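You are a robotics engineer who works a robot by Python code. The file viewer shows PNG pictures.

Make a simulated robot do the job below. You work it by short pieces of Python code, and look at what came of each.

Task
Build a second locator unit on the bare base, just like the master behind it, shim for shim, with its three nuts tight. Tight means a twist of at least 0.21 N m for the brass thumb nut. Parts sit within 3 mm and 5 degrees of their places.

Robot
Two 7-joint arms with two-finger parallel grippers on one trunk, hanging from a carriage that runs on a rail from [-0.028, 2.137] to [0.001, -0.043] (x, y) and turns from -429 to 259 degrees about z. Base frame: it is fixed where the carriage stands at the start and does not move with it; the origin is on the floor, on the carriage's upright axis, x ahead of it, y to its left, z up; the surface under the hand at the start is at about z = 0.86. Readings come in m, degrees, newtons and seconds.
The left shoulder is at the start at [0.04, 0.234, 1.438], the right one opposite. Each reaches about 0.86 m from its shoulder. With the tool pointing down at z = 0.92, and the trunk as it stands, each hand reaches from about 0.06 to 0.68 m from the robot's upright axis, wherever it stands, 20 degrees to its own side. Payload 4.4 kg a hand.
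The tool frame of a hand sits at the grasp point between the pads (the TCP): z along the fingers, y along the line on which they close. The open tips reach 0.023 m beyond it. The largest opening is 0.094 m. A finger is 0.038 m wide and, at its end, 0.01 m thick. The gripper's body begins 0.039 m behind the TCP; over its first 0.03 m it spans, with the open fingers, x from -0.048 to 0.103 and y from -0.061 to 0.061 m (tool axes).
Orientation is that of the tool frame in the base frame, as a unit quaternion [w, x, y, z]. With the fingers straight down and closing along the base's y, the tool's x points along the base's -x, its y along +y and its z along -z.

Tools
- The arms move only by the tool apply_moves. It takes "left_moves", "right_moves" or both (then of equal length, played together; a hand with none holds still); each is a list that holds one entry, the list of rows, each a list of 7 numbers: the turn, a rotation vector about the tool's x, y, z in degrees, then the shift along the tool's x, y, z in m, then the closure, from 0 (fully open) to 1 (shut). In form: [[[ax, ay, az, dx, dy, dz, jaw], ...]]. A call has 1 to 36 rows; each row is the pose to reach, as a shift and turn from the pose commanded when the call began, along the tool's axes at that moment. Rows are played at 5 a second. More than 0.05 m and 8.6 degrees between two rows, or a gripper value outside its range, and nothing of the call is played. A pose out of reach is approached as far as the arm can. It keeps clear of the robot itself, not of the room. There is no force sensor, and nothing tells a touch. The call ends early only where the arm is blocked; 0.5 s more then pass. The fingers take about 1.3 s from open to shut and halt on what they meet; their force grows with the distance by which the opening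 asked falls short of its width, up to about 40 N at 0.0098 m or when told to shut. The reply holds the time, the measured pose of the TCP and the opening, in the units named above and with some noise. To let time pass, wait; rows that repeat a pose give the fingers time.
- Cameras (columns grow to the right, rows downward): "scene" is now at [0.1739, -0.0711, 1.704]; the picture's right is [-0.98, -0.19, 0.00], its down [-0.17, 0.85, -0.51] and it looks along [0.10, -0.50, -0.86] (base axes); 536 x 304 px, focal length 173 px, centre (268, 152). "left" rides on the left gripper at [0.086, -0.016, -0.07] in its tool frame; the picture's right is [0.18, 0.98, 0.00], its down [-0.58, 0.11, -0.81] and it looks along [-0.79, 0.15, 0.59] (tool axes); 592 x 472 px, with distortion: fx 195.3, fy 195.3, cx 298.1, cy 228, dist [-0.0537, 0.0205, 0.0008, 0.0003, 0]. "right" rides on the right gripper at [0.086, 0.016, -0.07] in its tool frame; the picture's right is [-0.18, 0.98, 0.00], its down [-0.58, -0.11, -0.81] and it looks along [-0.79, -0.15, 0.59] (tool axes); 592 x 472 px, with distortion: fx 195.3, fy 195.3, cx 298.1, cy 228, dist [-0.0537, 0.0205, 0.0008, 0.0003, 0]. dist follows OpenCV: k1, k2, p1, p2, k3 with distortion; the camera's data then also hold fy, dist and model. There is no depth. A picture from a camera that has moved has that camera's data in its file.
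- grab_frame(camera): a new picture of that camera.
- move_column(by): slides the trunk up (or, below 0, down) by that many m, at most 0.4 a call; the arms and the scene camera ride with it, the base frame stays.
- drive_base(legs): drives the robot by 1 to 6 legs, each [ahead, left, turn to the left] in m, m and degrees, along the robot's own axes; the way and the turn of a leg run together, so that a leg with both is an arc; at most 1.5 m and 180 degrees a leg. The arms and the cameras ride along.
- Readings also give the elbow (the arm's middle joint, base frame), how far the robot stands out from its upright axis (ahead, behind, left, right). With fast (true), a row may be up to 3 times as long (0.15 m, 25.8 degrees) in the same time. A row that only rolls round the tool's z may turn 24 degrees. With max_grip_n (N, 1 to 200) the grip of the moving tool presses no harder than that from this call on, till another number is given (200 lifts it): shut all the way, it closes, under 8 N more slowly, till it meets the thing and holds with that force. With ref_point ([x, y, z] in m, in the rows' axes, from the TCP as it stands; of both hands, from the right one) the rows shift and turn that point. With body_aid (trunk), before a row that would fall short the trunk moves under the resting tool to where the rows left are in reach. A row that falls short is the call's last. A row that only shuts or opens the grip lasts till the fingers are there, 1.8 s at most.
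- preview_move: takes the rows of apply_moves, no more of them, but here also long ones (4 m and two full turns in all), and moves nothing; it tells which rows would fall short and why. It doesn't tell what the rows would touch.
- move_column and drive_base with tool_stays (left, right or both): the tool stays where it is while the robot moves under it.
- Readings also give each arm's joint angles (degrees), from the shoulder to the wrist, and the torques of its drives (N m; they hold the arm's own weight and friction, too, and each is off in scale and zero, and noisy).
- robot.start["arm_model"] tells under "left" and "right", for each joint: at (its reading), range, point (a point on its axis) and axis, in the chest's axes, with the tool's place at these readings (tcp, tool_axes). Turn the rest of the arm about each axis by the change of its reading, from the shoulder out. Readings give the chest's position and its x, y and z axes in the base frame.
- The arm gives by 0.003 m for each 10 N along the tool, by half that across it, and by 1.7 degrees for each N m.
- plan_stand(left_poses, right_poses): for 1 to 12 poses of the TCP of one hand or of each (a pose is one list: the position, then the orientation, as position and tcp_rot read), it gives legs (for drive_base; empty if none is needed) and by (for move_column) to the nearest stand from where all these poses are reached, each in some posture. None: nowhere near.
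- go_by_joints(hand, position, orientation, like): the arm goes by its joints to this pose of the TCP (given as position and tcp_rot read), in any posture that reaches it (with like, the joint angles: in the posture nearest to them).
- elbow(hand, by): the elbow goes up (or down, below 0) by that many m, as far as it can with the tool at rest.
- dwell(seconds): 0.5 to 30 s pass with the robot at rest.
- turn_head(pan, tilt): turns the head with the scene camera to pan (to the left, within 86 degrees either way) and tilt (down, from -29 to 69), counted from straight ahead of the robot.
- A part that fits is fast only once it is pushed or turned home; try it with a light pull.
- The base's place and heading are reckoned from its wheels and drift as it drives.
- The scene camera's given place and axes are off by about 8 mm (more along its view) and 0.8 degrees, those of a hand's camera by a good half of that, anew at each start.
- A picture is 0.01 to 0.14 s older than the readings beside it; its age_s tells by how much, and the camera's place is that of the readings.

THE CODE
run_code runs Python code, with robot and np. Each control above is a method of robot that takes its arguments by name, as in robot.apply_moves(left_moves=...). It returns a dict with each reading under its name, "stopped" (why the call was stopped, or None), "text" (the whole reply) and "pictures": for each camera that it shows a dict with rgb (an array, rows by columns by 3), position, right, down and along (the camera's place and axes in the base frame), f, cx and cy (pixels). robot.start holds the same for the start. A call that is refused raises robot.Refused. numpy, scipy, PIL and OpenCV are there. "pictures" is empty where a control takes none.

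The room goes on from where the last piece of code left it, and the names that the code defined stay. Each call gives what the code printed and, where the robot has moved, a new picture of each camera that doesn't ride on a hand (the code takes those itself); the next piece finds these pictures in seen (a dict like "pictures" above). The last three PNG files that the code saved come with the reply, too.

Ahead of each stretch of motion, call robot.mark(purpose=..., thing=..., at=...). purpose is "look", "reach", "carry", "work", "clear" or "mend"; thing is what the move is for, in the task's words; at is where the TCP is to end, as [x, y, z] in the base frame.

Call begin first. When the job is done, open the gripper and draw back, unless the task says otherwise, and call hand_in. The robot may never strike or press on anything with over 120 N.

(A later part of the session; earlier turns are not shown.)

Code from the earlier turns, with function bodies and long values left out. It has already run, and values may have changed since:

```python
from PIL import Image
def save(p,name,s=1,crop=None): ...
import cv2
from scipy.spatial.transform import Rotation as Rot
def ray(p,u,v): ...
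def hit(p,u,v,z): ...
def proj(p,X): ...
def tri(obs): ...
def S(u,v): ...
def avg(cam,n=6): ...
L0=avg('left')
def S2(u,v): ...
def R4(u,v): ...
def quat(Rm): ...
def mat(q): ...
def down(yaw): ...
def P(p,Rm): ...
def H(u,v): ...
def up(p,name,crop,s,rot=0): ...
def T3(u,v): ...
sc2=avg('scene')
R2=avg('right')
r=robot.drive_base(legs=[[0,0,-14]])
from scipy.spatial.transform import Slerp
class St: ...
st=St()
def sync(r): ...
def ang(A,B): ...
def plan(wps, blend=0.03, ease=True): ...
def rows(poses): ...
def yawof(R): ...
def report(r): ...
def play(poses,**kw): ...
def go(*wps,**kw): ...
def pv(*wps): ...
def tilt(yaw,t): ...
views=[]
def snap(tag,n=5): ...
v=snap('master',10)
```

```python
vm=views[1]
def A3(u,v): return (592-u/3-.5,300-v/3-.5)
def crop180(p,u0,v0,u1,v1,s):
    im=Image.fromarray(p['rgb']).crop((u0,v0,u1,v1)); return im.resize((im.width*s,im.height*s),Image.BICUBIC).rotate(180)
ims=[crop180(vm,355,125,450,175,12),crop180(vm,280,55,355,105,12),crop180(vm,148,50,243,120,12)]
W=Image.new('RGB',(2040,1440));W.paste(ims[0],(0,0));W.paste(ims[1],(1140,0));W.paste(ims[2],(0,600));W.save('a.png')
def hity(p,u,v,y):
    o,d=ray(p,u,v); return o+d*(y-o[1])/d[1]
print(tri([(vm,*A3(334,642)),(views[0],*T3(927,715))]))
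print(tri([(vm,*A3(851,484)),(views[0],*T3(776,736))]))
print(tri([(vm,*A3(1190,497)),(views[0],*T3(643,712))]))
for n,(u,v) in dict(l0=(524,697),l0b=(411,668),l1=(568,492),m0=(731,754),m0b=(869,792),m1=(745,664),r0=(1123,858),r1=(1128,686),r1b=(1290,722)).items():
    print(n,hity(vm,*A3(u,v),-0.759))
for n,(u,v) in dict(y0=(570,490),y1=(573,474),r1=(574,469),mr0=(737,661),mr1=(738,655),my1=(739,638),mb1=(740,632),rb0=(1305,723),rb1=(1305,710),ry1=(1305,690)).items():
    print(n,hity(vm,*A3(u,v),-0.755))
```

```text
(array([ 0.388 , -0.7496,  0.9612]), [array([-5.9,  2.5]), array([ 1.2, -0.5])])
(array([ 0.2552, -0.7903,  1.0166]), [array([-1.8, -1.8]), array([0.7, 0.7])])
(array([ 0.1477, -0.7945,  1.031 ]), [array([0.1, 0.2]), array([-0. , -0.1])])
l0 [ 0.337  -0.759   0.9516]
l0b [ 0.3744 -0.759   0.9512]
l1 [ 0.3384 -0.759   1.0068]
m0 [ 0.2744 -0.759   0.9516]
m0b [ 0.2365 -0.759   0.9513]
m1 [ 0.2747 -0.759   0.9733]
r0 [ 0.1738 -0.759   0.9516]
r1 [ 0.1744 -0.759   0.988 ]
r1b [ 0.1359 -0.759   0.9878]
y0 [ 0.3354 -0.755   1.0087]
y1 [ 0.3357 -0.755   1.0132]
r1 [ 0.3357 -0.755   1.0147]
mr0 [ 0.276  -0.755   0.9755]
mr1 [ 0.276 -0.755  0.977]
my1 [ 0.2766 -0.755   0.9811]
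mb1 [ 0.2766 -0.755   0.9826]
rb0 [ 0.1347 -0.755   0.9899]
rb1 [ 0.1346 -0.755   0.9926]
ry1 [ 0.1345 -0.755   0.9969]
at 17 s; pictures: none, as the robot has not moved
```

View /workdir/runs/start0/a.png

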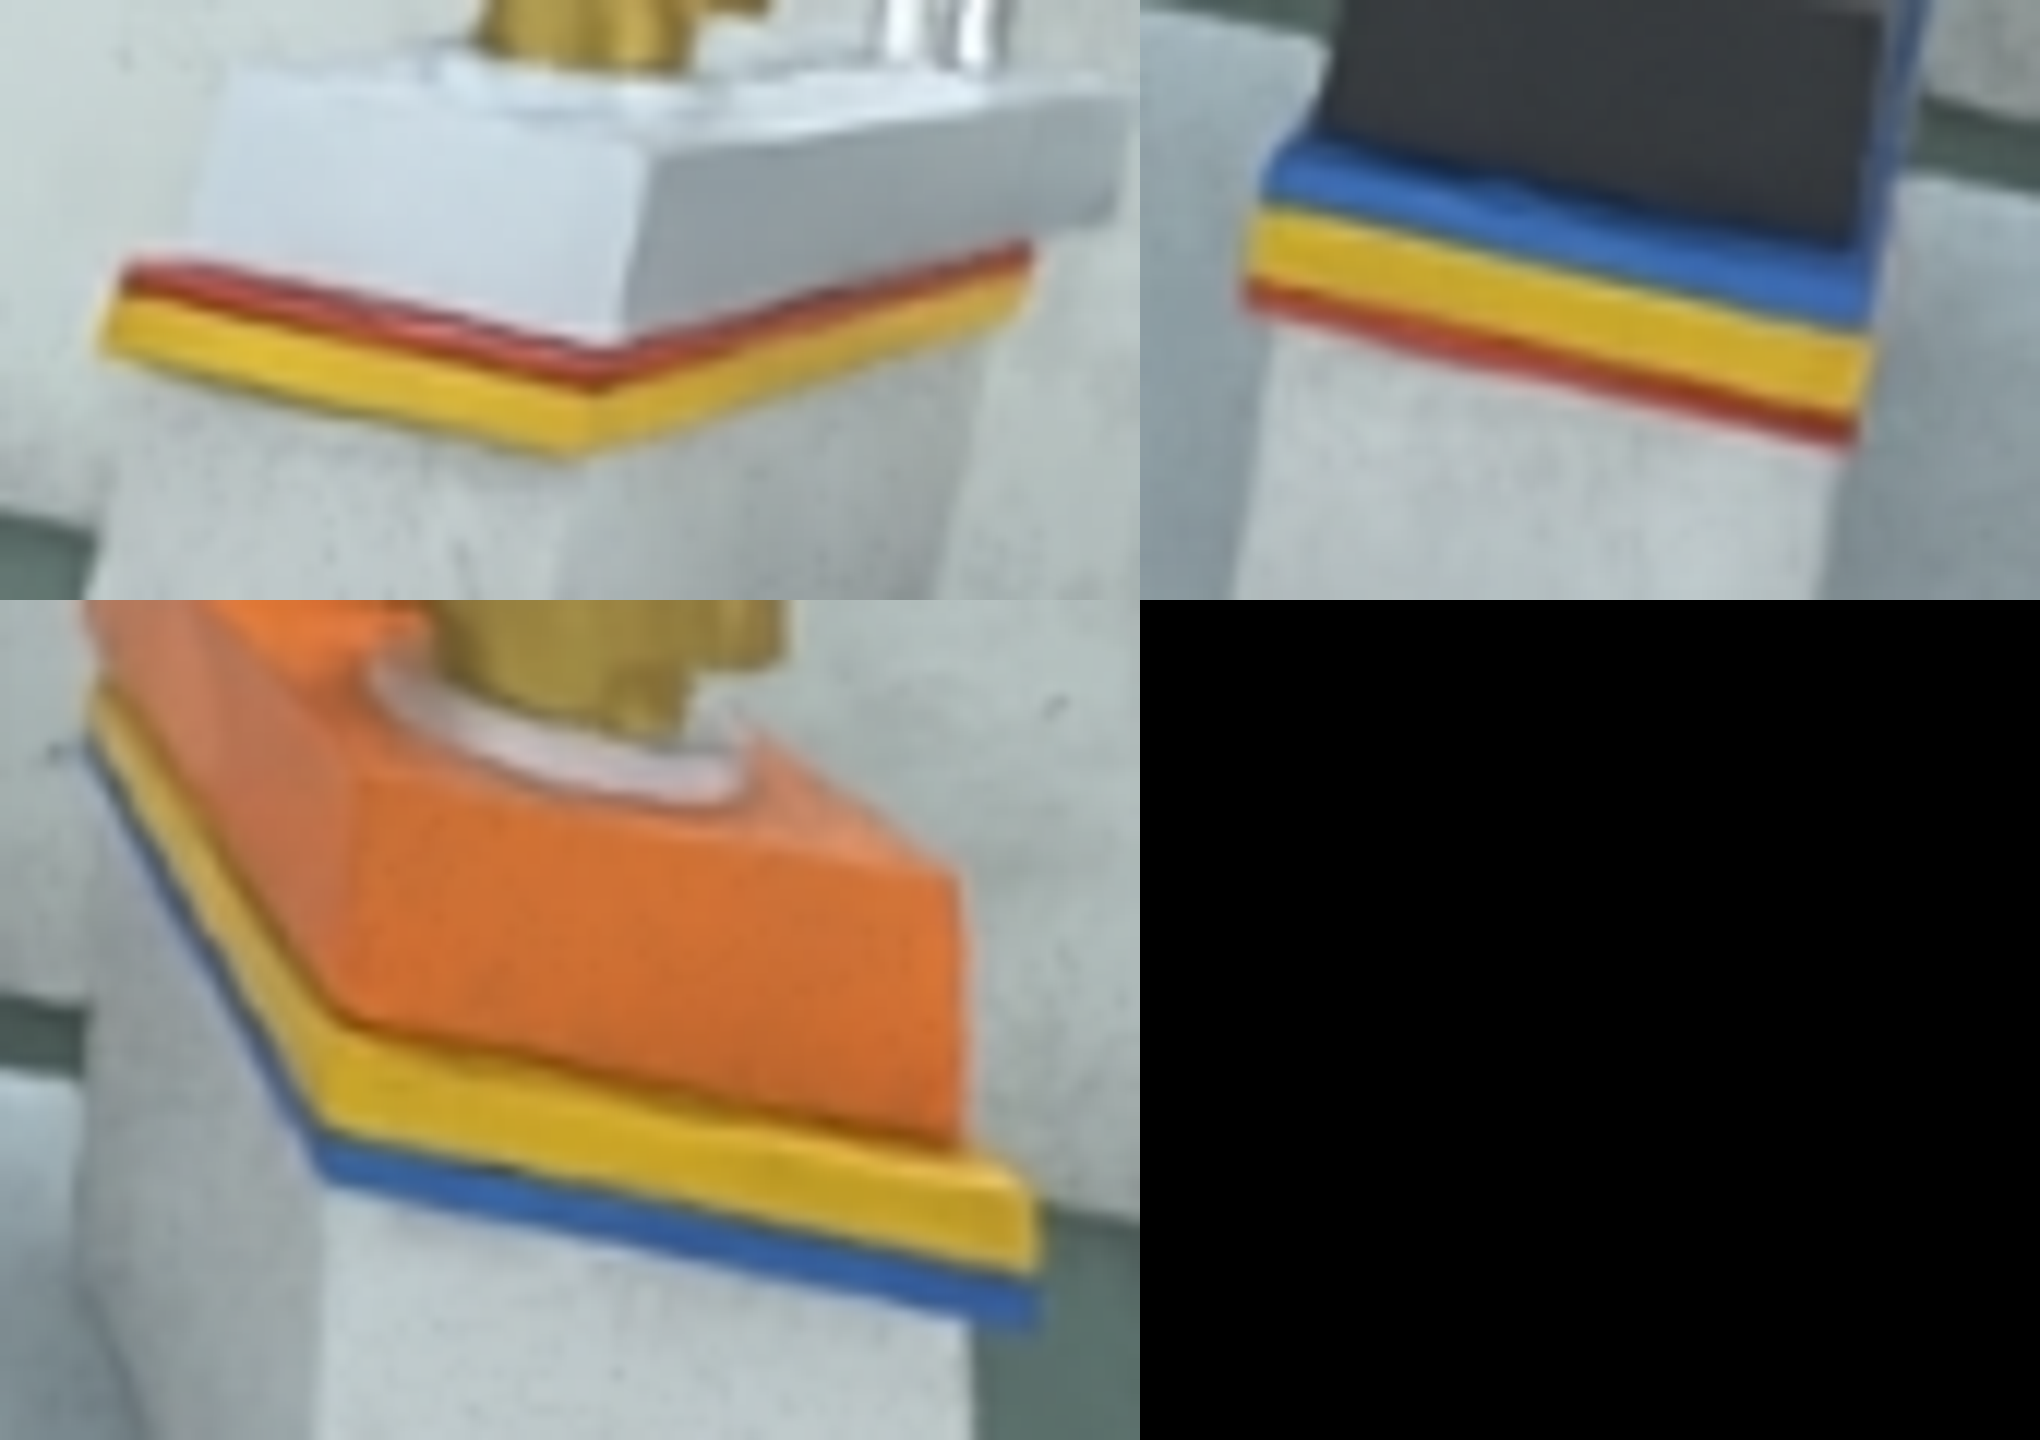

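```python
v0=views[0]
for n,(u,v,z) in dict(b1a=(1019,617,0.907),b1b=(995,639,0.907),b2a=(1250,541,0.926),b2b=(1244,575,0.926),b3a=(1077,278,0.893),b3b=(1109,325,0.893),
   boltBR=(830,162,0.889),boltTR=(748,325,0.889),boltBL=(1168,465,0.889),boltTL=(1069,544,0.889),st3=(873,249,0.886),dw3=(838,311,0.886),st2=(1009,366,0.886),dw2=(971,406,0.886),st1=(1111,455,0.886),dw1=(1073,486,0.886)).items():
    print(n,hit(v0,*T3(u,v),z))
up(v0,'c.png',(230,20,490,250),6,180)
sc3=avg('scene');save(sc3,'d.png',7,(140,100,370,260))
```

```text
b1a [ 0.4059 -0.6421  0.907 ]
b1b [ 0.4098 -0.677   0.907 ]
b2a [ 0.4679 -0.4655  0.926 ]
b2b [ 0.4979 -0.4861  0.926 ]
b3a [ 0.2406 -0.4346  0.893 ]
b3b [ 0.2755 -0.4393  0.893 ]
boltBR [ 0.1022 -0.4753  0.889 ]
boltTR [ 0.1027 -0.5701  0.889 ]
boltBL [ 0.3909 -0.4738  0.889 ]
boltTL [ 0.3907 -0.5672  0.889 ]
st3 [ 0.1414 -0.494   0.886 ]
dw3 [ 0.1429 -0.5325  0.886 ]
st2 [ 0.2481 -0.4947  0.886 ]
dw2 [ 0.2467 -0.5292  0.886 ]
st1 [ 0.3528 -0.4951  0.886 ]
dw1 [ 0.3514 -0.5292  0.886 ]
at 17 s; pictures: c.png, d.png
```

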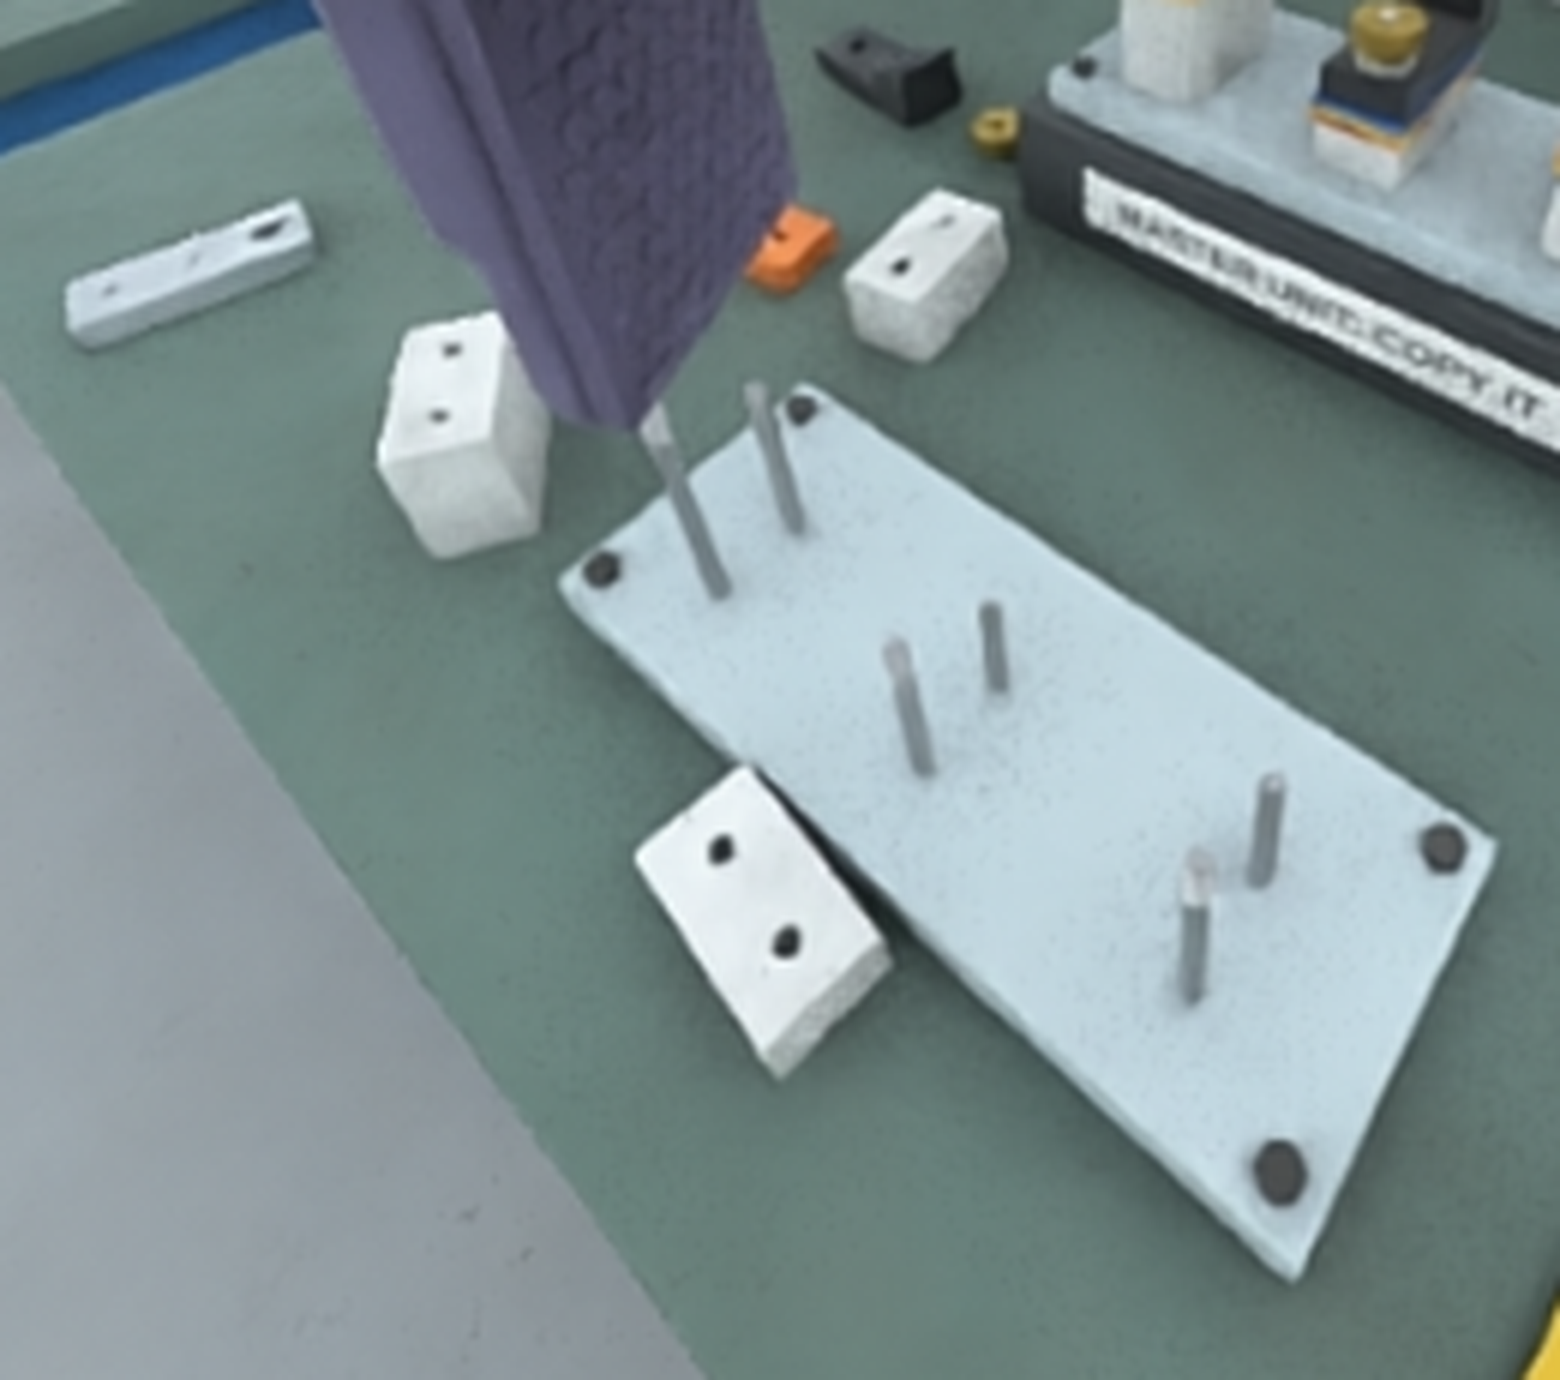

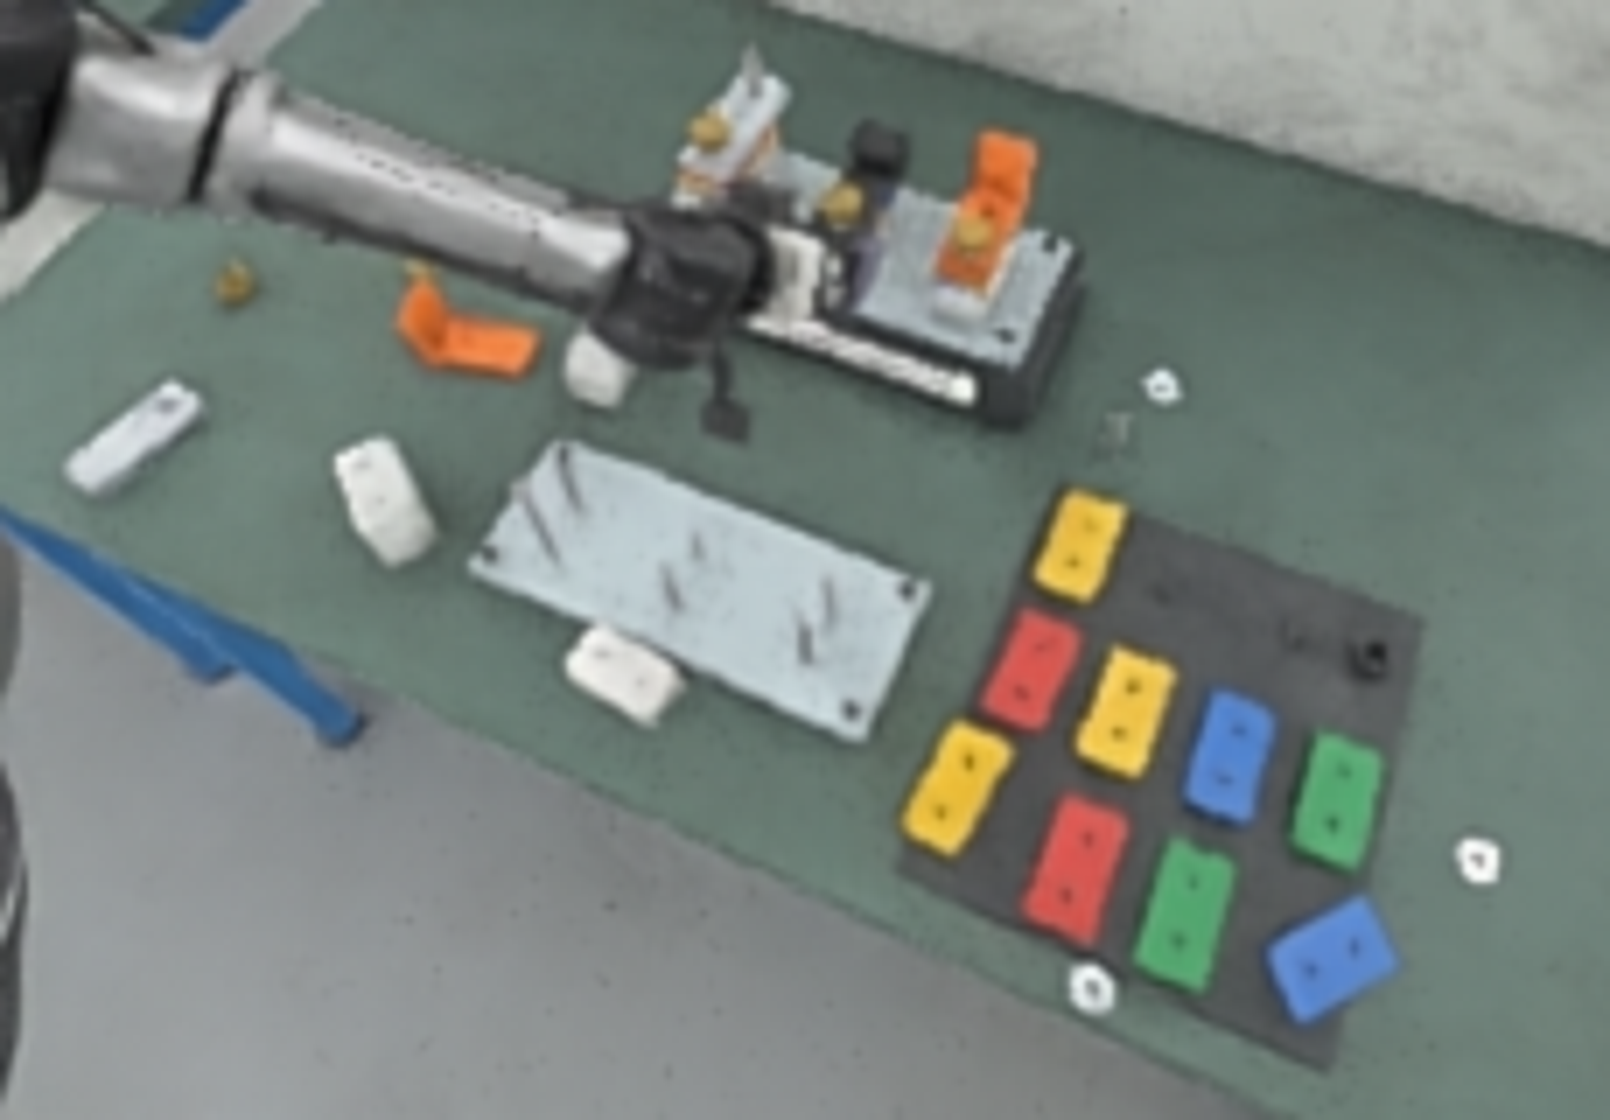

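```python
_rep=report
def report(r):
    p=np.array(r['left_position']);R=mat(r['left_tcp_rot'])
    print('t',r['time'],'p',p,'err mm',((p-st.p)*1000).round(1),'rot err',Rot.from_matrix(R@st.R.T).as_rotvec(degrees=True).round(2),'w',r['left_gripper_width'],'stop',r['stopped'])
    print('  q',r['left_joint angles'],'elb',r['left_elbow'],'tq',r['left_joint torques'],'cz',r['chest position'][2])
    known=('time','left_','right_','trunk','robot x','stands','chest','head')
    ex=[l for l in r['text'].split('\n') if not l.startswith(known)]
    if ex: print('  !!',ex)
    return ex
robot.mark(purpose='reach',thing='the 36 mm riser block',at=[0.408,-0.66,0.91])
go(dict(p=[0.37,-0.645,1.07],R=tilt(-86,12),b=0.05),dict(p=[0.408,-0.655,1.0],R=down(-84),v=0.15))
def show(p,name='a.png',crop=(0,0,592,280),s=3): up(p,name,crop,s)
v=snap('hover b1',8);show(v)
```

```text
t 19.8 p [ 0.407  -0.6564  1.0004] err mm [-1.  -1.4  0.4] rot err [0.07 0.25 0.16] w 0.0942 stop None
  q [56.8, 78.4, -98.3, 76.3, 94.0, -48.7, 29.6] elb [0.4786, -0.4172, 1.374] tq [10.69, 12.03, 4.14, -2.0, 0.17, -0.05, -0.04] cz 1.4365
  !! ["left joints allow a turn about the tool's z of: [200.0, -140.0]"]
at 20 s; pictures: scene, a.png
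```

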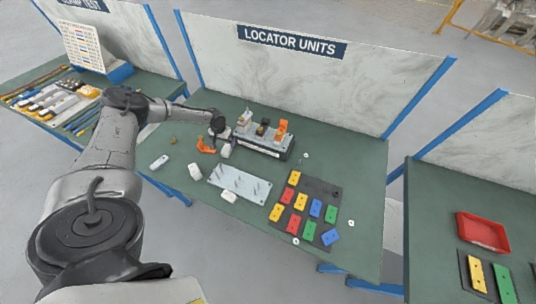

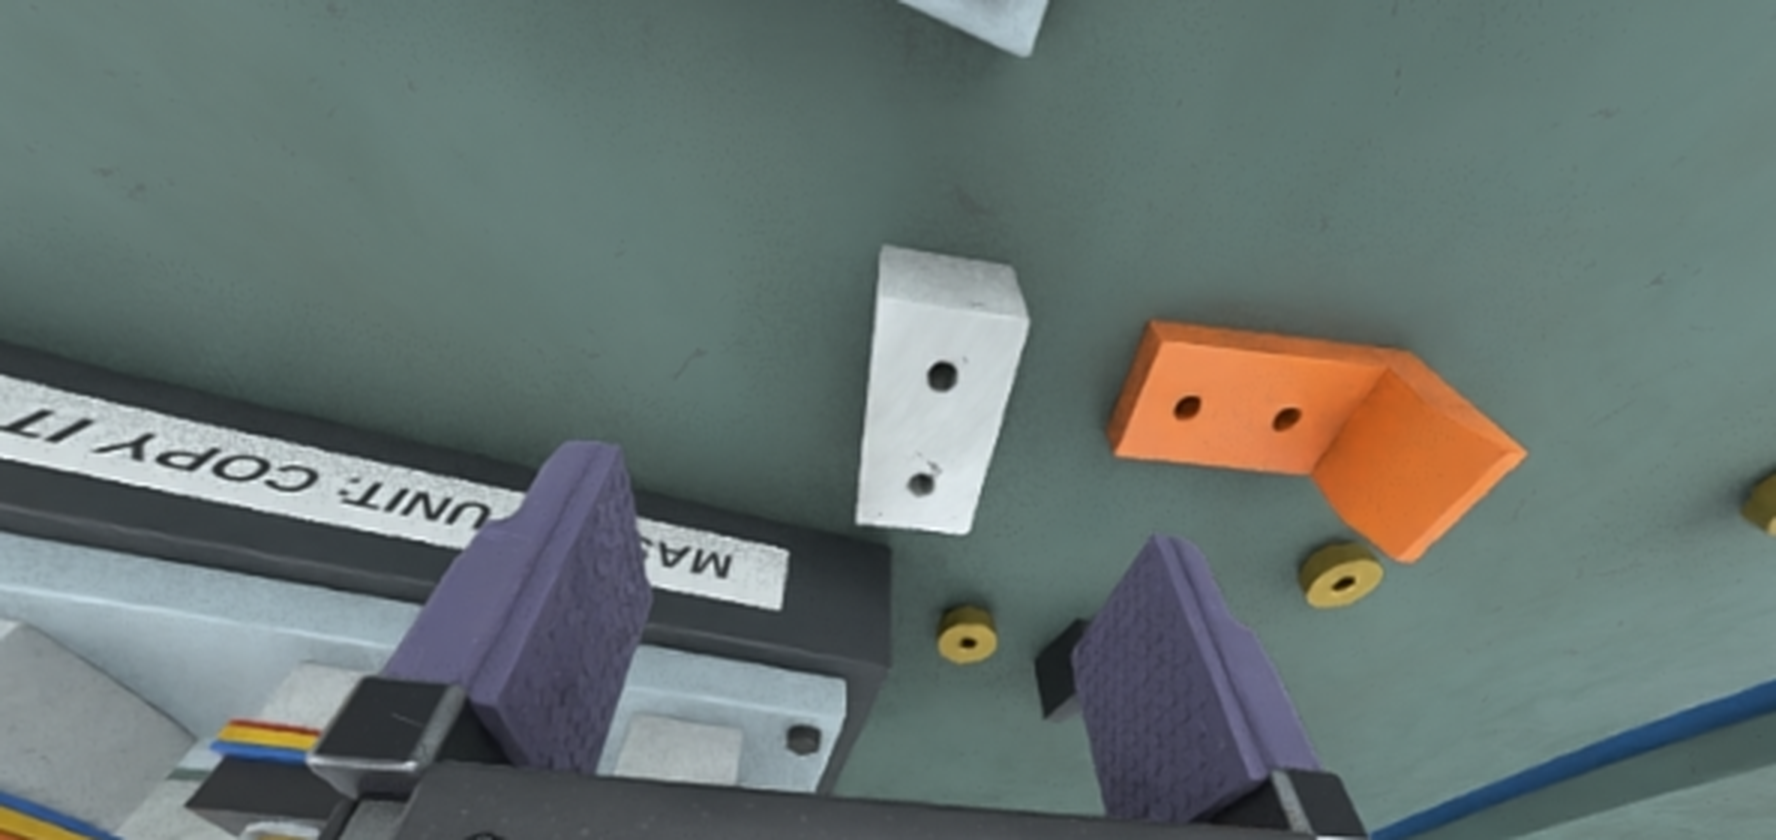

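```python
from scipy.optimize import least_squares
from scipy import ndimage as ndi
def gray(p): return p['rgb'].astype(float).mean(2)
def blob(p,u,v,r=6,ch=None,sign=1):
    g=gray(p) if ch is None else p['rgb'][...,ch].astype(float)
    g=g*sign;S_=4
    for it in range(2):
        xs=np.arange(-r,r+1e-9,1/S_);X,Y=np.meshgrid(u+xs,v+xs);a=ndi.map_coordinates(g,[Y,X],order=3,mode='nearest')
        rr=np.hypot(X-u,Y-v);bg=np.median(a[(rr>r*0.85)&(rr<=r)]);lo=np.percentile(a[rr<r*0.4],50)
        th=bg-(bg-lo)*0.45
        lab,n=ndi.label((a<th)&(rr<=r));
        if n==0: return (u,v)
        k=np.argmax([((lab==i+1)*(rr<r*0.5)).sum() for i in range(n)])+1;m=ndi.binary_fill_holes(lab==k)
        u,v=X[m].mean(),Y[m].mean()
    return (u,v)
def camR(p): 
    M=np.stack([p['right'],p['down'],p['along']],1);U,_,Vt=np.linalg.svd(M);return U@Vt
cal=np.zeros(6)
def cv_(p,c=None,d=None):
    c=cal if c is None else c
    M=camR(p);q={k:p[k] for k in ('f','fy','cx','cy','dist','rgb')}
    pos=p['position']+M@c[:3];M2=M@Rot.from_rotvec(c[3:]).as_matrix()
    if d is not None: pos=pos+d[:3];M2=Rot.from_rotvec(d[3:]).as_matrix()@M2
    q.update(position=pos,right=M2[:,0],down=M2[:,1],along=M2[:,2]);return q
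OBS=[]
def ob(i,n,uv,r=None,s=0.5):
    if r: uv=blob(views[i],*uv,r); s=min(s,0.3)
    OBS[:]=[o for o in OBS if not(o[0]==i and o[1]==n)];OBS.append((i,n,np.array(uv),s))
def C6(x,y): return (490-x/6-.5,250-y/6-.5)
ob(2,'b1a',T3(942,376),8);ob(2,'b1b',T3(921,484),7);ob(0,'b1a',T3(1019,617),3.5);ob(0,'b1b',C6(942,221),s=1)
for n,a,b in [('b1fr',(877,298),(915,305)),('b1fl',(1028,320),(845,272)),('b1bl',(969,535),(938,190)),('b1br',(857,524),(1000,207)),('b1fr0',(884,245),(925,362)),('lab1',(782,610),(1085,170)),('lab0',(788,550),(1088,218))]:
    ob(2,n,T3(*a),s=.7);ob(0,n,C6(*b),s=.7)
ob(2,'mbolt',T3(803,740),8);ob(0,'mbolt',C6(1085,67),4);ob(1,'mbolt',A3(334,648),14)
ob(2,'nut2',T3(968,643),4.5);ob(0,'nut2',C6(993,126),s=.7)
ob(2,'ora',T3(1187,407),7);ob(0,'ora',C6(780,236),s=.7)
ob(1,'mst2',A3(851,484));ob(0,'mst2',T3(776,736));ob(1,'mst3',A3(1190,497));ob(0,'mst3',T3(643,712))
ob(1,'mblkL',A3(411,668),s=.8);ob(2,'mblkL',T3(741,729),s=.8);ob(1,'mblkR',A3(524,697),s=.8);ob(2,'mblkR',T3(634,715),s=.8);ob(0,'mblkR',C6(1183,100),s=.8)
ob(1,'mred',A3(737,661),s=.8);ob(2,'mred',T3(232,720),s=.8)
ob(1,'mbase',A3(246,678),s=.8);ob(2,'mbase',T3(846,708),s=1.5)
PT={}
def BA(verbose=True,extra=None):
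    global cal
    names=sorted({o[1] for o in OBS});names=[n for n in names if sum(o[1]==n for o in OBS)>1]
    ob_=[o for o in OBS if o[1] in names];ids=sorted({o[0] for o in ob_})
    X0=np.array([tri([(cv_(views[o[0]]),*o[2]) for o in ob_ if o[1]==n])[0] for n in names])
    grp={i:([names.index(o[1]) for o in ob_ if o[0]==i],np.array([o[2] for o in ob_ if o[0]==i]),np.array([o[3] for o in ob_ if o[0]==i])) for i in ids}
    def f(x):
        c=x[:6];D=x[6:6+6*len(ids)].reshape(-1,6);X=x[6+6*len(ids):].reshape(-1,3)
        out=[c[:3]/0.003,c[3:]/np.radians(0.4),(D[:,:3]/0.0003).ravel(),(D[:,3:]/np.radians(0.06)).ravel()]
        for k,i in enumerate(ids):
            ix,uv,s=grp[i];out.append(((proj(cv_(views[i],c,D[k]),X[ix])-uv)/s[:,None]).ravel())
        if extra: out.append(extra(dict(zip(names,X))))
        return np.concatenate(out)
    x0=np.r_[cal,np.zeros(6*len(ids)),X0.ravel()]
    s=least_squares(f,x0,loss='soft_l1',f_scale=2,x_scale=0.001)
    cal=s.x[:6];X=s.x[6+6*len(ids):].reshape(-1,3);PT.update(zip(names,X));D=s.x[6:6+6*len(ids)].reshape(-1,6)
    cov=np.linalg.inv(s.jac.T@s.jac);sd=np.sqrt(np.diag(cov))
    print('cal mm',cal[:3]*1000,'deg',np.degrees(cal[3:]),'sd',sd[:3]*1000,np.degrees(sd[3:6]),'cost',s.cost,'n',len(ob_))
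    if verbose:
        for n in names: print(n,PT[n],[(o[0],(proj(cv_(views[o[0]],cal,D[ids.index(o[0])]),PT[n])[0]-o[2]).round(1).tolist()) for o in ob_ if o[1]==n])
        print('D mm',{i:(d[:3]*1000).round(1).tolist() for i,d in zip(ids,D)})
BA()
ps=[robot.grab_frame(camera='left')['pictures']['left'] for i in range(10)]
print(np.std([q['position'] for q in ps],0),np.std([q['along'] for q in ps],0),np.mean([q['position'] for q in ps],0),v['position'])
print(v['tR'].T@(v['position']-v['tp']),v['tR'].T@camR(v))
```

```text
cal mm [-1.3012  2.8621  8.5186] deg [-0.1066  0.0487 -0.1922] sd [2.9358 2.5666 1.4106] [0.1818 0.165  0.2808] cost 17.798837575504333 n 38
b1a [ 0.4186 -0.6553  0.8959] [(2, [0.0, -0.0]), (0, [-0.1, 0.0])]
b1b [ 0.4237 -0.6891  0.8994] [(2, [0.0, -0.0]), (0, [-0.4, 0.4])]
b1bl [ 0.4501 -0.7103  0.8907] [(2, [0.0, -0.0]), (0, [-0.1, 0.1])]
b1br [ 0.4073 -0.7106  0.9002] [(2, [-0.0, 0.0]), (0, [0.0, -0.1])]
b1fl [ 0.434  -0.6332  0.8993] [(2, [-0.1, 0.1]), (0, [0.6, -0.3])]
b1fr [ 0.395  -0.6409  0.8963] [(2, [-0.0, 0.0]), (0, [0.1, -0.1])]
b1fr0 [ 0.3956 -0.6396  0.8589] [(2, [-0.1, 0.1]), (0, [0.7, -0.3])]
lab0 [ 0.3863 -0.7512  0.8758] [(2, [-0.0, 0.1]), (0, [0.1, -0.2])]
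lab1 [ 0.3882 -0.7537  0.9072] [(2, [0.0, -0.2]), (0, [-0.2, 0.5])]
mbase [ 0.4171 -0.7588  0.9491] [(1, [0.1, -0.3]), (2, [-0.3, 3.4])]
mblkL [ 0.3812 -0.7752  0.9509] [(1, [0.0, -0.1]), (2, [-0.0, 0.1])]
mblkR [ 0.343  -0.7765  0.951 ] [(1, [0.2, 0.4]), (2, [0.1, -0.3]), (0, [-0.9, -0.8])]
mbolt [ 0.4041 -0.7702  0.9538] [(2, [0.1, -0.1]), (0, [-0.2, -0.6]), (1, [0.0, 0.2])]
mred [ 0.2676 -0.7319  0.9961] [(1, [0.0, -0.1]), (2, [-0.0, 0.1])]
mst2 [ 0.2549 -0.783   1.0263] [(1, [-0.3, -0.3]), (0, [1.0, 1.4])]
mst3 [ 0.1519 -0.7908  1.0379] [(1, [-0.1, -0.2]), (0, [0.2, 0.7])]
nut2 [ 0.4812 -0.7835  0.8764] [(2, [0.0, -0.0]), (0, [-0.1, 0.5])]
ora [ 0.5092 -0.6508  0.8693] [(2, [-0.0, 0.0]), (0, [0.3, -0.1])]
D mm {0: [0.1, 0.0, 0.0], 1: [-0.1, -0.0, 0.0], 2: [0.0, -0.0, -0.1]}
[0. 0. 0.] [0. 0. 0.] [ 0.3819 -0.5728  1.0692] [ 0.3819 -0.5728  1.0692]
[ 0.0859 -0.0163 -0.0686] [[ 0.1852 -0.5823 -0.7916]
 [ 0.9827  0.1102  0.1488]
 [ 0.0006 -0.8055  0.5926]]
at 20 s; pictures: none, as the robot has not moved
```

```python
for w in views:
    print('cmd',w['cR'].T@(w['position']-w['cp']),'read',w['tR'].T@(w['position']-w['tp']));print((w['cR'].T@camR(w)).ravel())
for w,r_ in [(L0,robot.start)]:
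    Rr=mat(r_['left_tcp_rot']);print(Rr.T@(w['position']-np.array(r_['left_position'])),(Rr.T@camR(w)).ravel())
up(views[2],'a.png',(100,130,460,290),5)
print(robot.grab_frame(camera='left')['text'])
import os;print(os.listdir('.'))
```

```text
cmd [ 0.0864 -0.0163 -0.0677] read [ 0.0864 -0.0163 -0.0677]
[ 0.1857 -0.5816 -0.792   0.9826  0.1109  0.149   0.0012 -0.8058  0.5921]
cmd [ 0.0871 -0.0164 -0.0679] read [ 0.0874 -0.0166 -0.0681]
[ 0.187  -0.5784 -0.794   0.9824  0.112   0.1497  0.0023 -0.808   0.5891]
cmd [ 0.0845 -0.0174 -0.0692] read [ 0.0859 -0.0163 -0.0686]
[ 0.188  -0.5833 -0.7902  0.9822  0.1152  0.1486  0.0044 -0.8041  0.5945]
[ 0.085  -0.0168 -0.069 ] [ 0.1828 -0.5828 -0.7918  0.9831  0.1083  0.1473 -0.0001 -0.8054  0.5928]
taken
['now.json', '.link', 'scene2.png', '.new', 'a.png', '.mark', 'c.png', 'scene.png', '.shown', 'd.png', 'printed.txt', 'left.png', 'pics', 'b.png', 'right.png']
at 20 s; pictures: a.png
```

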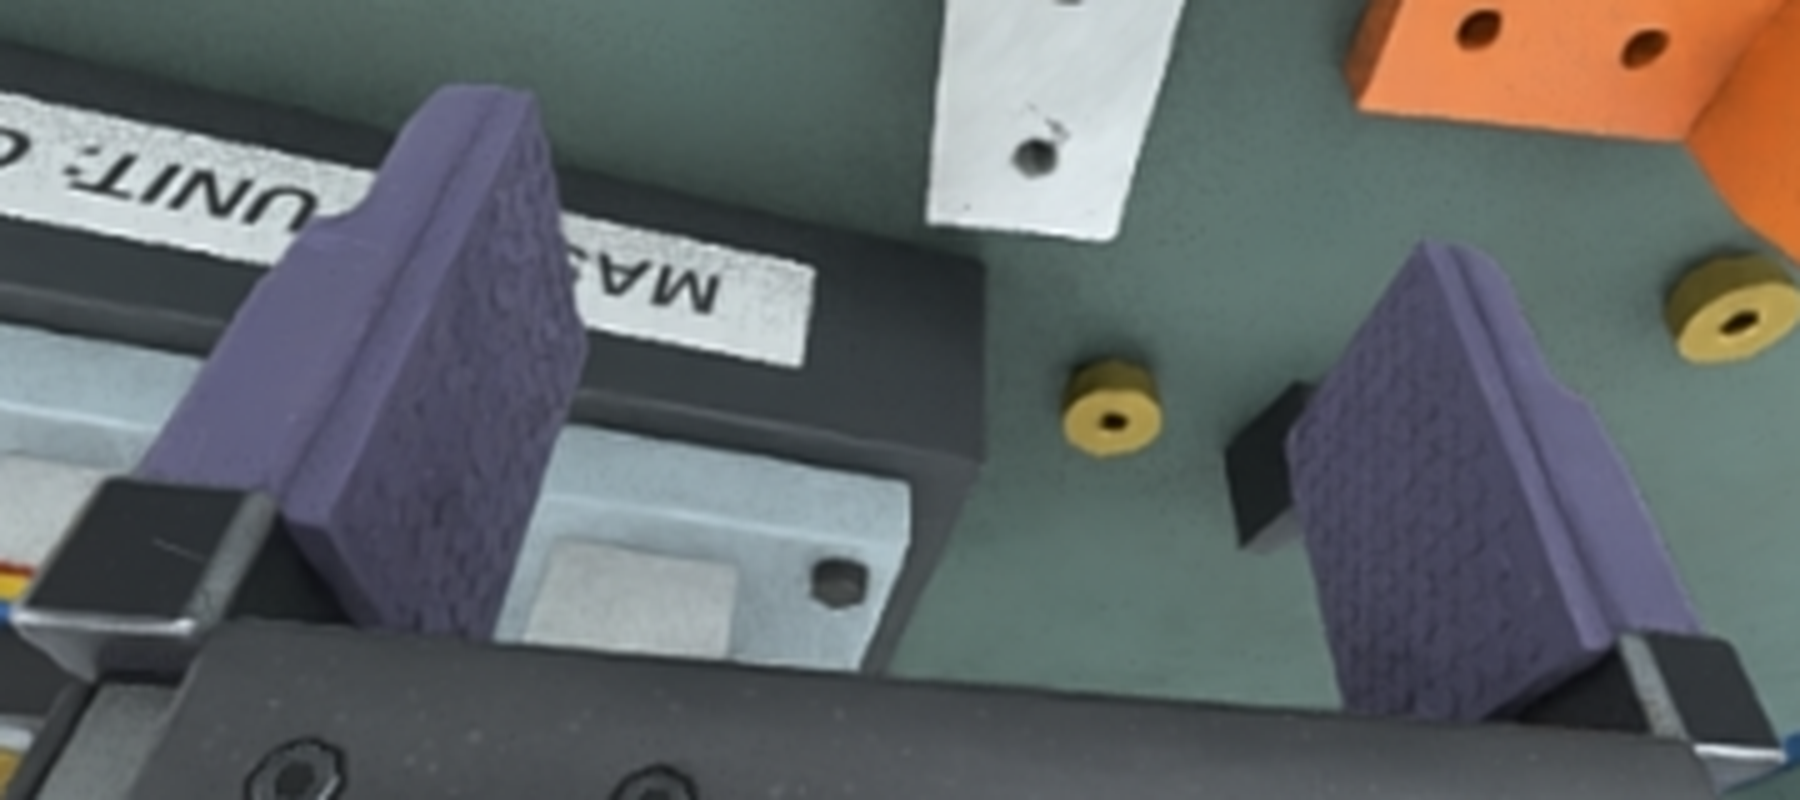

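```python
Rtc0=np.mean([w['tR'].T@camR(w) for w in views]+[mat(robot.start['left_tcp_rot']).T@camR(L0)],0);U,_,Vt=np.linalg.svd(Rtc0);Rtc0=U@Vt;print(Rtc0)
ptc0=np.array([0.086,-0.0163,-0.069])
def toolcam(c=None,rgb=None):
    w=dict(views[0]);w.update(position=ptc0,right=Rtc0[:,0],down=Rtc0[:,1],along=Rtc0[:,2])
    if rgb is not None: w['rgb']=rgb
    return cv_(w,c)
def F5(x,y): return (100+x/5-.5,130+y/5-.5)
FP=[(F5(533,93),-1),(F5(1424,241),1),(F5(586,345),-1),(F5(1286,440),1),(F5(327,528),-1),(F5(1585,648),1)]
for c in (np.zeros(6),cal):
    print([hity(toolcam(c),*uv,s*0.0471).round(4).tolist() for uv,s in FP])
def ff(x):
    c=x[:6];tc=toolcam(c);a,b,h=x[6:9]
    X=np.array([[a,-.0471,.023],[a,.0471,.023],[-a,-.0471,.023],[-a,.0471,.023],[b,-.0471,h],[b,.0471,h]])
    return np.r_[((proj(tc,X)-np.array([uv for uv,s in FP]))/0.5).ravel(),c[:3]/0.005,c[3:]/np.radians(0.4)]
s=least_squares(ff,np.r_[cal,0.019,0.019,-0.02]);print(s.x[:3]*1000,np.degrees(s.x[3:6]),s.x[6:],s.fun.round(1),toolcam(s.x[:6])['position'])
```

```text
[[ 0.1852 -0.5815 -0.7922]
 [ 0.9827  0.1097  0.1492]
 [ 0.0002 -0.8062  0.5917]]
[[0.0327, -0.0471, 0.0085], [0.0229, 0.0471, 0.0218], [0.0005, -0.0471, 0.0092], [-0.0157, 0.0471, 0.0227], [0.0314, -0.0471, -0.0365], [0.0227, 0.0471, -0.0312]]
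[[0.0232, -0.0471, 0.0119], [0.0145, 0.0471, 0.0241], [-0.0095, -0.0471, 0.0127], [-0.0237, 0.0471, 0.0247], [0.0219, -0.0471, -0.0335], [0.0145, 0.0471, -0.0287]]
[ 0.8328  0.287  10.5093] [-0.2594  0.4392 -0.1229] [ 0.0178  0.0175 -0.0275] [ 1.1  0.2 -0.1 -0.5 -0.6  1.3  0.7 -0.8 -0.4 -0.4 -0.4  0.4  0.2  0.1  2.1 -0.6  1.1 -0.3] [ 0.0777 -0.0139 -0.063 ]
at 20 s; pictures: none, as the robot has not moved
```

```python
def fixview(w):
    if 'raw' not in w: w['raw']={k:np.array(w[k]) for k in ('position','right','down','along')}
    Rc=camR(w['raw'])@Rtc0.T;pc=w['raw']['position']-Rc@ptc0
    Rm=Rot.from_matrix([Rc,w['tR'],w['cR']]).mean(weights=[1,1,0.5]).as_matrix()
    pm=(pc+w['tp'])/2
    w['wp'],w['wR']=pm,Rm;M=Rm@Rtc0
    w.update(position=pm+Rm@ptc0,right=M[:,0],down=M[:,1],along=M[:,2])
for w in views: fixview(w)
def snap(tag,n=6):
    p=avg('left',n);p['tag']=tag
    views.append(p);p['id']=len(views)-1;p['tp']=np.array(st.r['left_position']);p['tR']=mat(st.r['left_tcp_rot']);p['cp']=st.p.copy();p['cR']=st.R.copy();p['w']=st.r['left_gripper_width']
    fixview(p);p['D']=np.zeros(6);print('view',p['id'],tag,'tool-cmd mm',((p['wp']-p['cp'])*1000).round(1),'read-cmd',((p['tp']-p['cp'])*1000).round(1))
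    return p
for w in views: w['D']=np.zeros(6)
def C(w): return cv_(w,cal,w['D'])
def BA(verbose=True,extra=None):
    global cal
    names=sorted({o[1] for o in OBS});names=[n for n in names if sum(o[1]==n for o in OBS)>1]
    ob_=[o for o in OBS if o[1] in names];ids=sorted({o[0] for o in ob_})
    X0=np.array([tri([(cv_(views[o[0]]),*o[2]) for o in ob_ if o[1]==n])[0] for n in names])
    grp={i:([names.index(o[1]) for o in ob_ if o[0]==i],np.array([o[2] for o in ob_ if o[0]==i]),np.array([o[3] for o in ob_ if o[0]==i])) for i in ids}
    def f(x):
        c=x[:6];D=x[9:9+6*len(ids)].reshape(-1,6);X=x[9+6*len(ids):].reshape(-1,3)
        a,b,h=x[6:9];XF=np.array([[a,-.0471,.023],[a,.0471,.023],[-a,-.0471,.023],[-a,.0471,.023],[b,-.0471,h],[b,.0471,h]])
        out=[c[:3]/0.008,c[3:]/np.radians(0.5),(D[:,:3]/0.0005).ravel(),(D[:,3:]/np.radians(0.1)).ravel(),((proj(toolcam(c),XF)-np.array([uv for uv,s in FP]))/0.7).ravel()]
        for k,i in enumerate(ids):
            ix,uv,s=grp[i];out.append(((proj(cv_(views[i],c,D[k]),X[ix])-uv)/s[:,None]).ravel())
        if extra: out.append(extra(dict(zip(names,X))))
        return np.concatenate(out)
    x0=np.r_[cal,0.0178,0.0175,-0.0275,np.zeros(6*len(ids)),X0.ravel()]
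    s=least_squares(f,x0,loss='soft_l1',f_scale=2,x_scale=0.001)
    cal=s.x[:6];X=s.x[9+6*len(ids):].reshape(-1,3);PT.update(zip(names,X));D=s.x[9:9+6*len(ids)].reshape(-1,6)
    for i,d in zip(ids,D): views[i]['D']=d.copy()
    sd=np.sqrt(np.diag(np.linalg.inv(s.jac.T@s.jac)))
    print('cal mm',cal[:3]*1000,'deg',np.degrees(cal[3:]),'sd',(sd[:3]*1000).round(2),np.degrees(sd[3:6]).round(2),'cost',round(s.cost,1),'n',len(ob_))
    for n in names:
        if verbose is True or (verbose and n in verbose): print(n,PT[n],[(o[0],(proj(C(views[o[0]]),PT[n])[0]-o[2]).round(1).tolist()) for o in ob_ if o[1]==n])
    print('D mm',{i:(d[:3]*1000).round(1).tolist() for i,d in zip(ids,D)})
OBS[:]=[o for o in OBS if o[1] not in('mbase','mred','mst2','mst3')]
def ex1(X): return np.array([(X[n][2]-X['b1a'][2])/0.0002 for n in ('b1b','b1fr','b1fl','b1bl','b1br')])
BA(extra=ex1)
# ---- edge fitter
def seg(a,b,n=None,m=0.08):
    a=np.array(a,float);b=np.array(b,float);n=n or 14;t=np.linspace(m,1-m,n)[:,None]
    return a+(b-a)*t,np.tile((b-a)/np.linalg.norm(b-a),(n,1))
def circ(c,r,n=16,a0=0,a1=360):
    t=np.radians(np.linspace(a0,a1,n,endpoint=(a1-a0<360)));return np.array(c)+r*np.stack([np.cos(t),np.sin(t),0*t],1),np.stack([-np.sin(t),np.cos(t),0*t],1)
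def cat(l): return np.concatenate([x[0] for x in l]),np.concatenate([x[1] for x in l])
def xf(PT_,R,p): return PT_[0]@R.T+p,PT_[1]@R.T
def Rz(d): return Rot.from_euler('z',d,degrees=True).as_matrix()
def purple(rgb):
    a=rgb.astype(float);return (a[...,2]>a[...,1]+9)&(a[...,0]>a[...,1]-3)&(a[...,0]<a[...,2]+4)&(a[...,2]<a[...,1]+55)
def findedges(cam,P_,T_,rng,minc=6,mask=None):
    uv=proj(cam,P_);t=proj(cam,P_+T_*1e-4)-uv;t/=np.linalg.norm(t,axis=1)[:,None];n=np.stack([-t[:,1],t[:,0]],1)
    s=np.arange(-rng-1,rng+1.001,0.125);img=cam['rgb'].astype(float);prof=0
    for o in (-0.7,0,0.7):
        Q=uv[:,None]+n[:,None]*s[None,:,None]+t[:,None]*o
        prof=prof+np.stack([ndi.map_coordinates(img[...,k],[Q[...,1],Q[...,0]],order=1,mode='nearest') for k in range(3)],-1)/3
    g=np.linalg.norm(ndi.gaussian_filter1d(prof,5,axis=1,order=1),axis=-1)*8/1.73
    gw=g*np.exp(-0.5*(s/(rng*1.2))**2);gw[:,np.abs(s)>rng]=0
    k=gw.argmax(1)
    for it in range(6):
        i=np.arange(len(k));k=np.clip(k+(g[i,np.minimum(k+1,len(s)-1)]>g[i,k])*1-(g[i,np.maximum(k-1,0)]>g[i,k])*1,0,len(s)-1)
    mag=g[np.arange(len(k)),k];E=uv+n*s[k][:,None]
    ok=(mag>minc)&(np.abs(s[k])<rng)&(uv[:,0]>2)&(uv[:,0]<589)&(uv[:,1]>2)&(uv[:,1]<255+(uv[:,0]-150)*0.06)
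    if mask is not None: ok&=~mask[np.clip(E[:,1].round().astype(int),0,471),np.clip(E[:,0].round().astype(int),0,591)]
    return E,n,ok
def fit(cams,model,x0,sig,rngs=(6,3,2,1.5),name='fit.png',minc=6,zoom=6,usemask=True):
    # model(x,cam)->(P,T)
    x0=np.array(x0,float);sig=np.array(sig,float);x=x0.copy()
    masks=[ndi.binary_dilation(ndi.binary_opening(purple(c['rgb']),iterations=2),iterations=2) if usemask else None for c in cams]
    for rng in rngs:
        ed=[findedges(c,*model(x,c),rng,minc,m) for c,m in zip(cams,masks)]
        def f(z):
            xx=x0+z*sig
            return np.concatenate([(((proj(c,model(xx,c)[0])-E)*n).sum(1))[ok]/0.4 for c,(E,n,ok) in zip(cams,ed)]+[z])
        s=least_squares(f,(x-x0)/sig,loss='cauchy',f_scale=1.5);x=x0+s.x*sig
    r=s.fun[:-len(x)]*0.4
    print('fit',x,'n',len(r),'med px',np.median(np.abs(r)).round(2),'sd',(np.sqrt(np.diag(np.linalg.pinv(s.jac.T@s.jac)))*sig).round(5))
    if name: overlay(cams,[model(x,c)[0] for c in cams],name,zoom,ed)
    return x
def overlay(cams,Ps,name,zoom=6,ed=None,pad=18):
    tiles=[]
    for j,(c,P_) in enumerate(zip(cams,Ps)):
        uv=proj(c,P_);lo=np.clip(uv.min(0)-pad,0,[560,440]).astype(int);hi=np.clip(uv.max(0)+pad,30,[592,472]).astype(int)
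        z=max(1,min(zoom,int(900/max(hi-lo))))
        t=cv2.resize(np.ascontiguousarray(c['rgb'][lo[1]:hi[1],lo[0]:hi[0]]),None,fx=z,fy=z,interpolation=cv2.INTER_CUBIC)
        for k,q in enumerate(uv):
            col=(255,0,255) if (ed is None or ed[j][2][k]) else (0,0,255)
            cv2.circle(t,tuple(int(round(a)) for a in (q-lo+.5)*z-.5),2,col,-1)
        tiles.append(t)
    Hh=max(t.shape[0] for t in tiles);Image.fromarray(np.concatenate([np.pad(t,((0,Hh-t.shape[0]),(0,4),(0,0))) for t in tiles],1)).save(name)
def rect(L,W,x0=None,x1=None,z=0):
    a=-L/2 if x0 is None else x0;b=L/2 if x1 is None else x1
    c=[(a,-W/2,z),(b,-W/2,z),(b,W/2,z),(a,W/2,z)];return [seg(c[i],c[(i+1)%4],n=(20 if i%2==0 else 12)) for i in range(4)]
def blockm(x,cam):
    cx,cy,z,yaw,L,W,sp,r,off=x
    return xf(cat(rect(L,W)+[circ((off-sp/2,0,0),r),circ((off+sp/2,0,0),r)]),Rz(yaw),np.array([cx,cy,z]))
c=(PT['b1a']+PT['b1b'])/2
xb1=fit([C(views[2]),C(views[0])],blockm,[*c,-83,0.073,0.038,0.036,0.0043,0],[.003,.003,.003,3,.004,.003,.002,.001,.002],rngs=(4,3,2,1.5))
```

```text
cal mm [ 1.4702  0.7636 10.0615] deg [-0.0894  0.134  -0.0988] sd [0.4 0.5 0.5] [0.21 0.18 0.14] cost 10.8 n 30
b1a [ 0.4218 -0.655   0.8934] [(2, [0.0, -0.0]), (0, [-0.1, 0.2])]
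b1b [ 0.4279 -0.6913  0.8934] [(2, [0.0, -0.0]), (0, [-0.8, 0.2])]
b1bl [ 0.4512 -0.7065  0.8934] [(2, [-0.2, -0.1]), (0, [0.5, 0.7])]
b1br [ 0.4113 -0.7137  0.8934] [(2, [0.2, -0.0]), (0, [-0.6, -0.3])]
b1fl [ 0.4385 -0.634   0.8934] [(2, [-0.1, 0.2]), (0, [0.4, -0.6])]
b1fr [ 0.3982 -0.6407  0.8934] [(2, [-0.0, 0.0]), (0, [0.0, 0.0])]
b1fr0 [ 0.399  -0.6395  0.8556] [(2, [-0.1, 0.1]), (0, [0.6, -0.3])]
lab0 [ 0.3895 -0.7517  0.8726] [(2, [-0.0, 0.0]), (0, [0.0, -0.0])]
lab1 [ 0.3912 -0.7541  0.9044] [(2, [0.0, -0.3]), (0, [-0.2, 0.7])]
mblkL [ 0.3841 -0.7751  0.9492] [(1, [0.1, -0.3]), (2, [-0.1, 0.4])]
mblkR [ 0.346  -0.7761  0.9493] [(1, [0.2, 0.1]), (2, [-0.0, 0.1]), (0, [-0.8, -0.4])]
mbolt [ 0.4071 -0.7702  0.952 ] [(2, [0.0, 0.2]), (0, [-0.1, -0.3]), (1, [0.0, -0.0])]
nut2 [ 0.4851 -0.7847  0.8732] [(2, [0.0, -0.1]), (0, [-0.2, 0.7])]
ora [ 0.514  -0.6512  0.8654] [(2, [-0.0, 0.0]), (0, [0.3, -0.1])]
D mm {0: [-0.2, -0.1, -0.0], 1: [0.2, 0.3, -0.3], 2: [-0.0, -0.2, 0.3]}
fit [  0.425   -0.674    0.8925 -80.6226   0.0746   0.0417   0.0369   0.0043  -0.0001] n 192 med px 0.12 sd [0.0001 0.0002 0.0003 0.1504 0.0002 0.0001 0.0002 0.0001 0.0001]
at 20 s; pictures: fit.png
```

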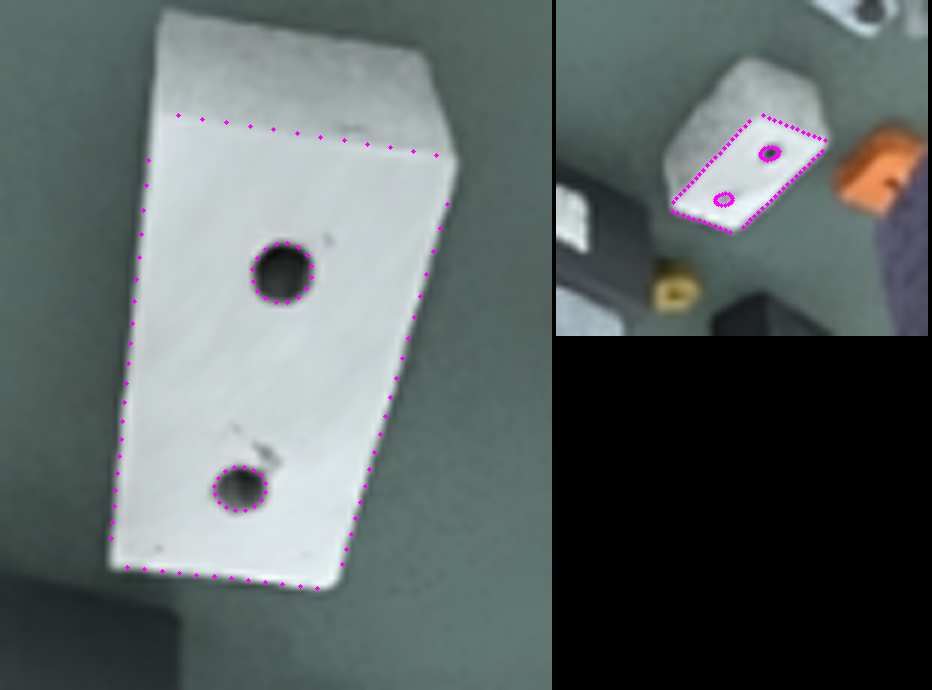

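```python
def jw(width): return float(np.clip(1-width/0.0942,0,1))
go(dict(p=[0.4235,-0.671,0.965],R=down(-81),b=0.015,v=0.12),dict(p=[0.424,-0.673,0.935],R=down(-80.6),jaw=jw(0.066),v=0.1))
v=snap('low b1');show(v)
```

```text
t 21.2 p [ 0.4232 -0.6732  0.9329] err mm [-0.8 -0.2 -2.1] rot err [0.15 0.17 0.01] w 0.0657 stop None
  q [48.8, 67.7, -97.6, 56.9, 105.0, -43.6, 19.7] elb [0.4338, -0.4413, 1.3243] tq [11.9, 15.01, 3.18, -3.07, 0.16, -0.05, -0.01] cz 1.442
  !! ["left joints allow a turn about the tool's z of: [190.0, -150.0]"]
view 3 low b1 tool-cmd mm [-0.5 -0.4 -1.8] read-cmd [-0.8 -0.2 -2.1]
at 21 s; pictures: scene, a.png
```

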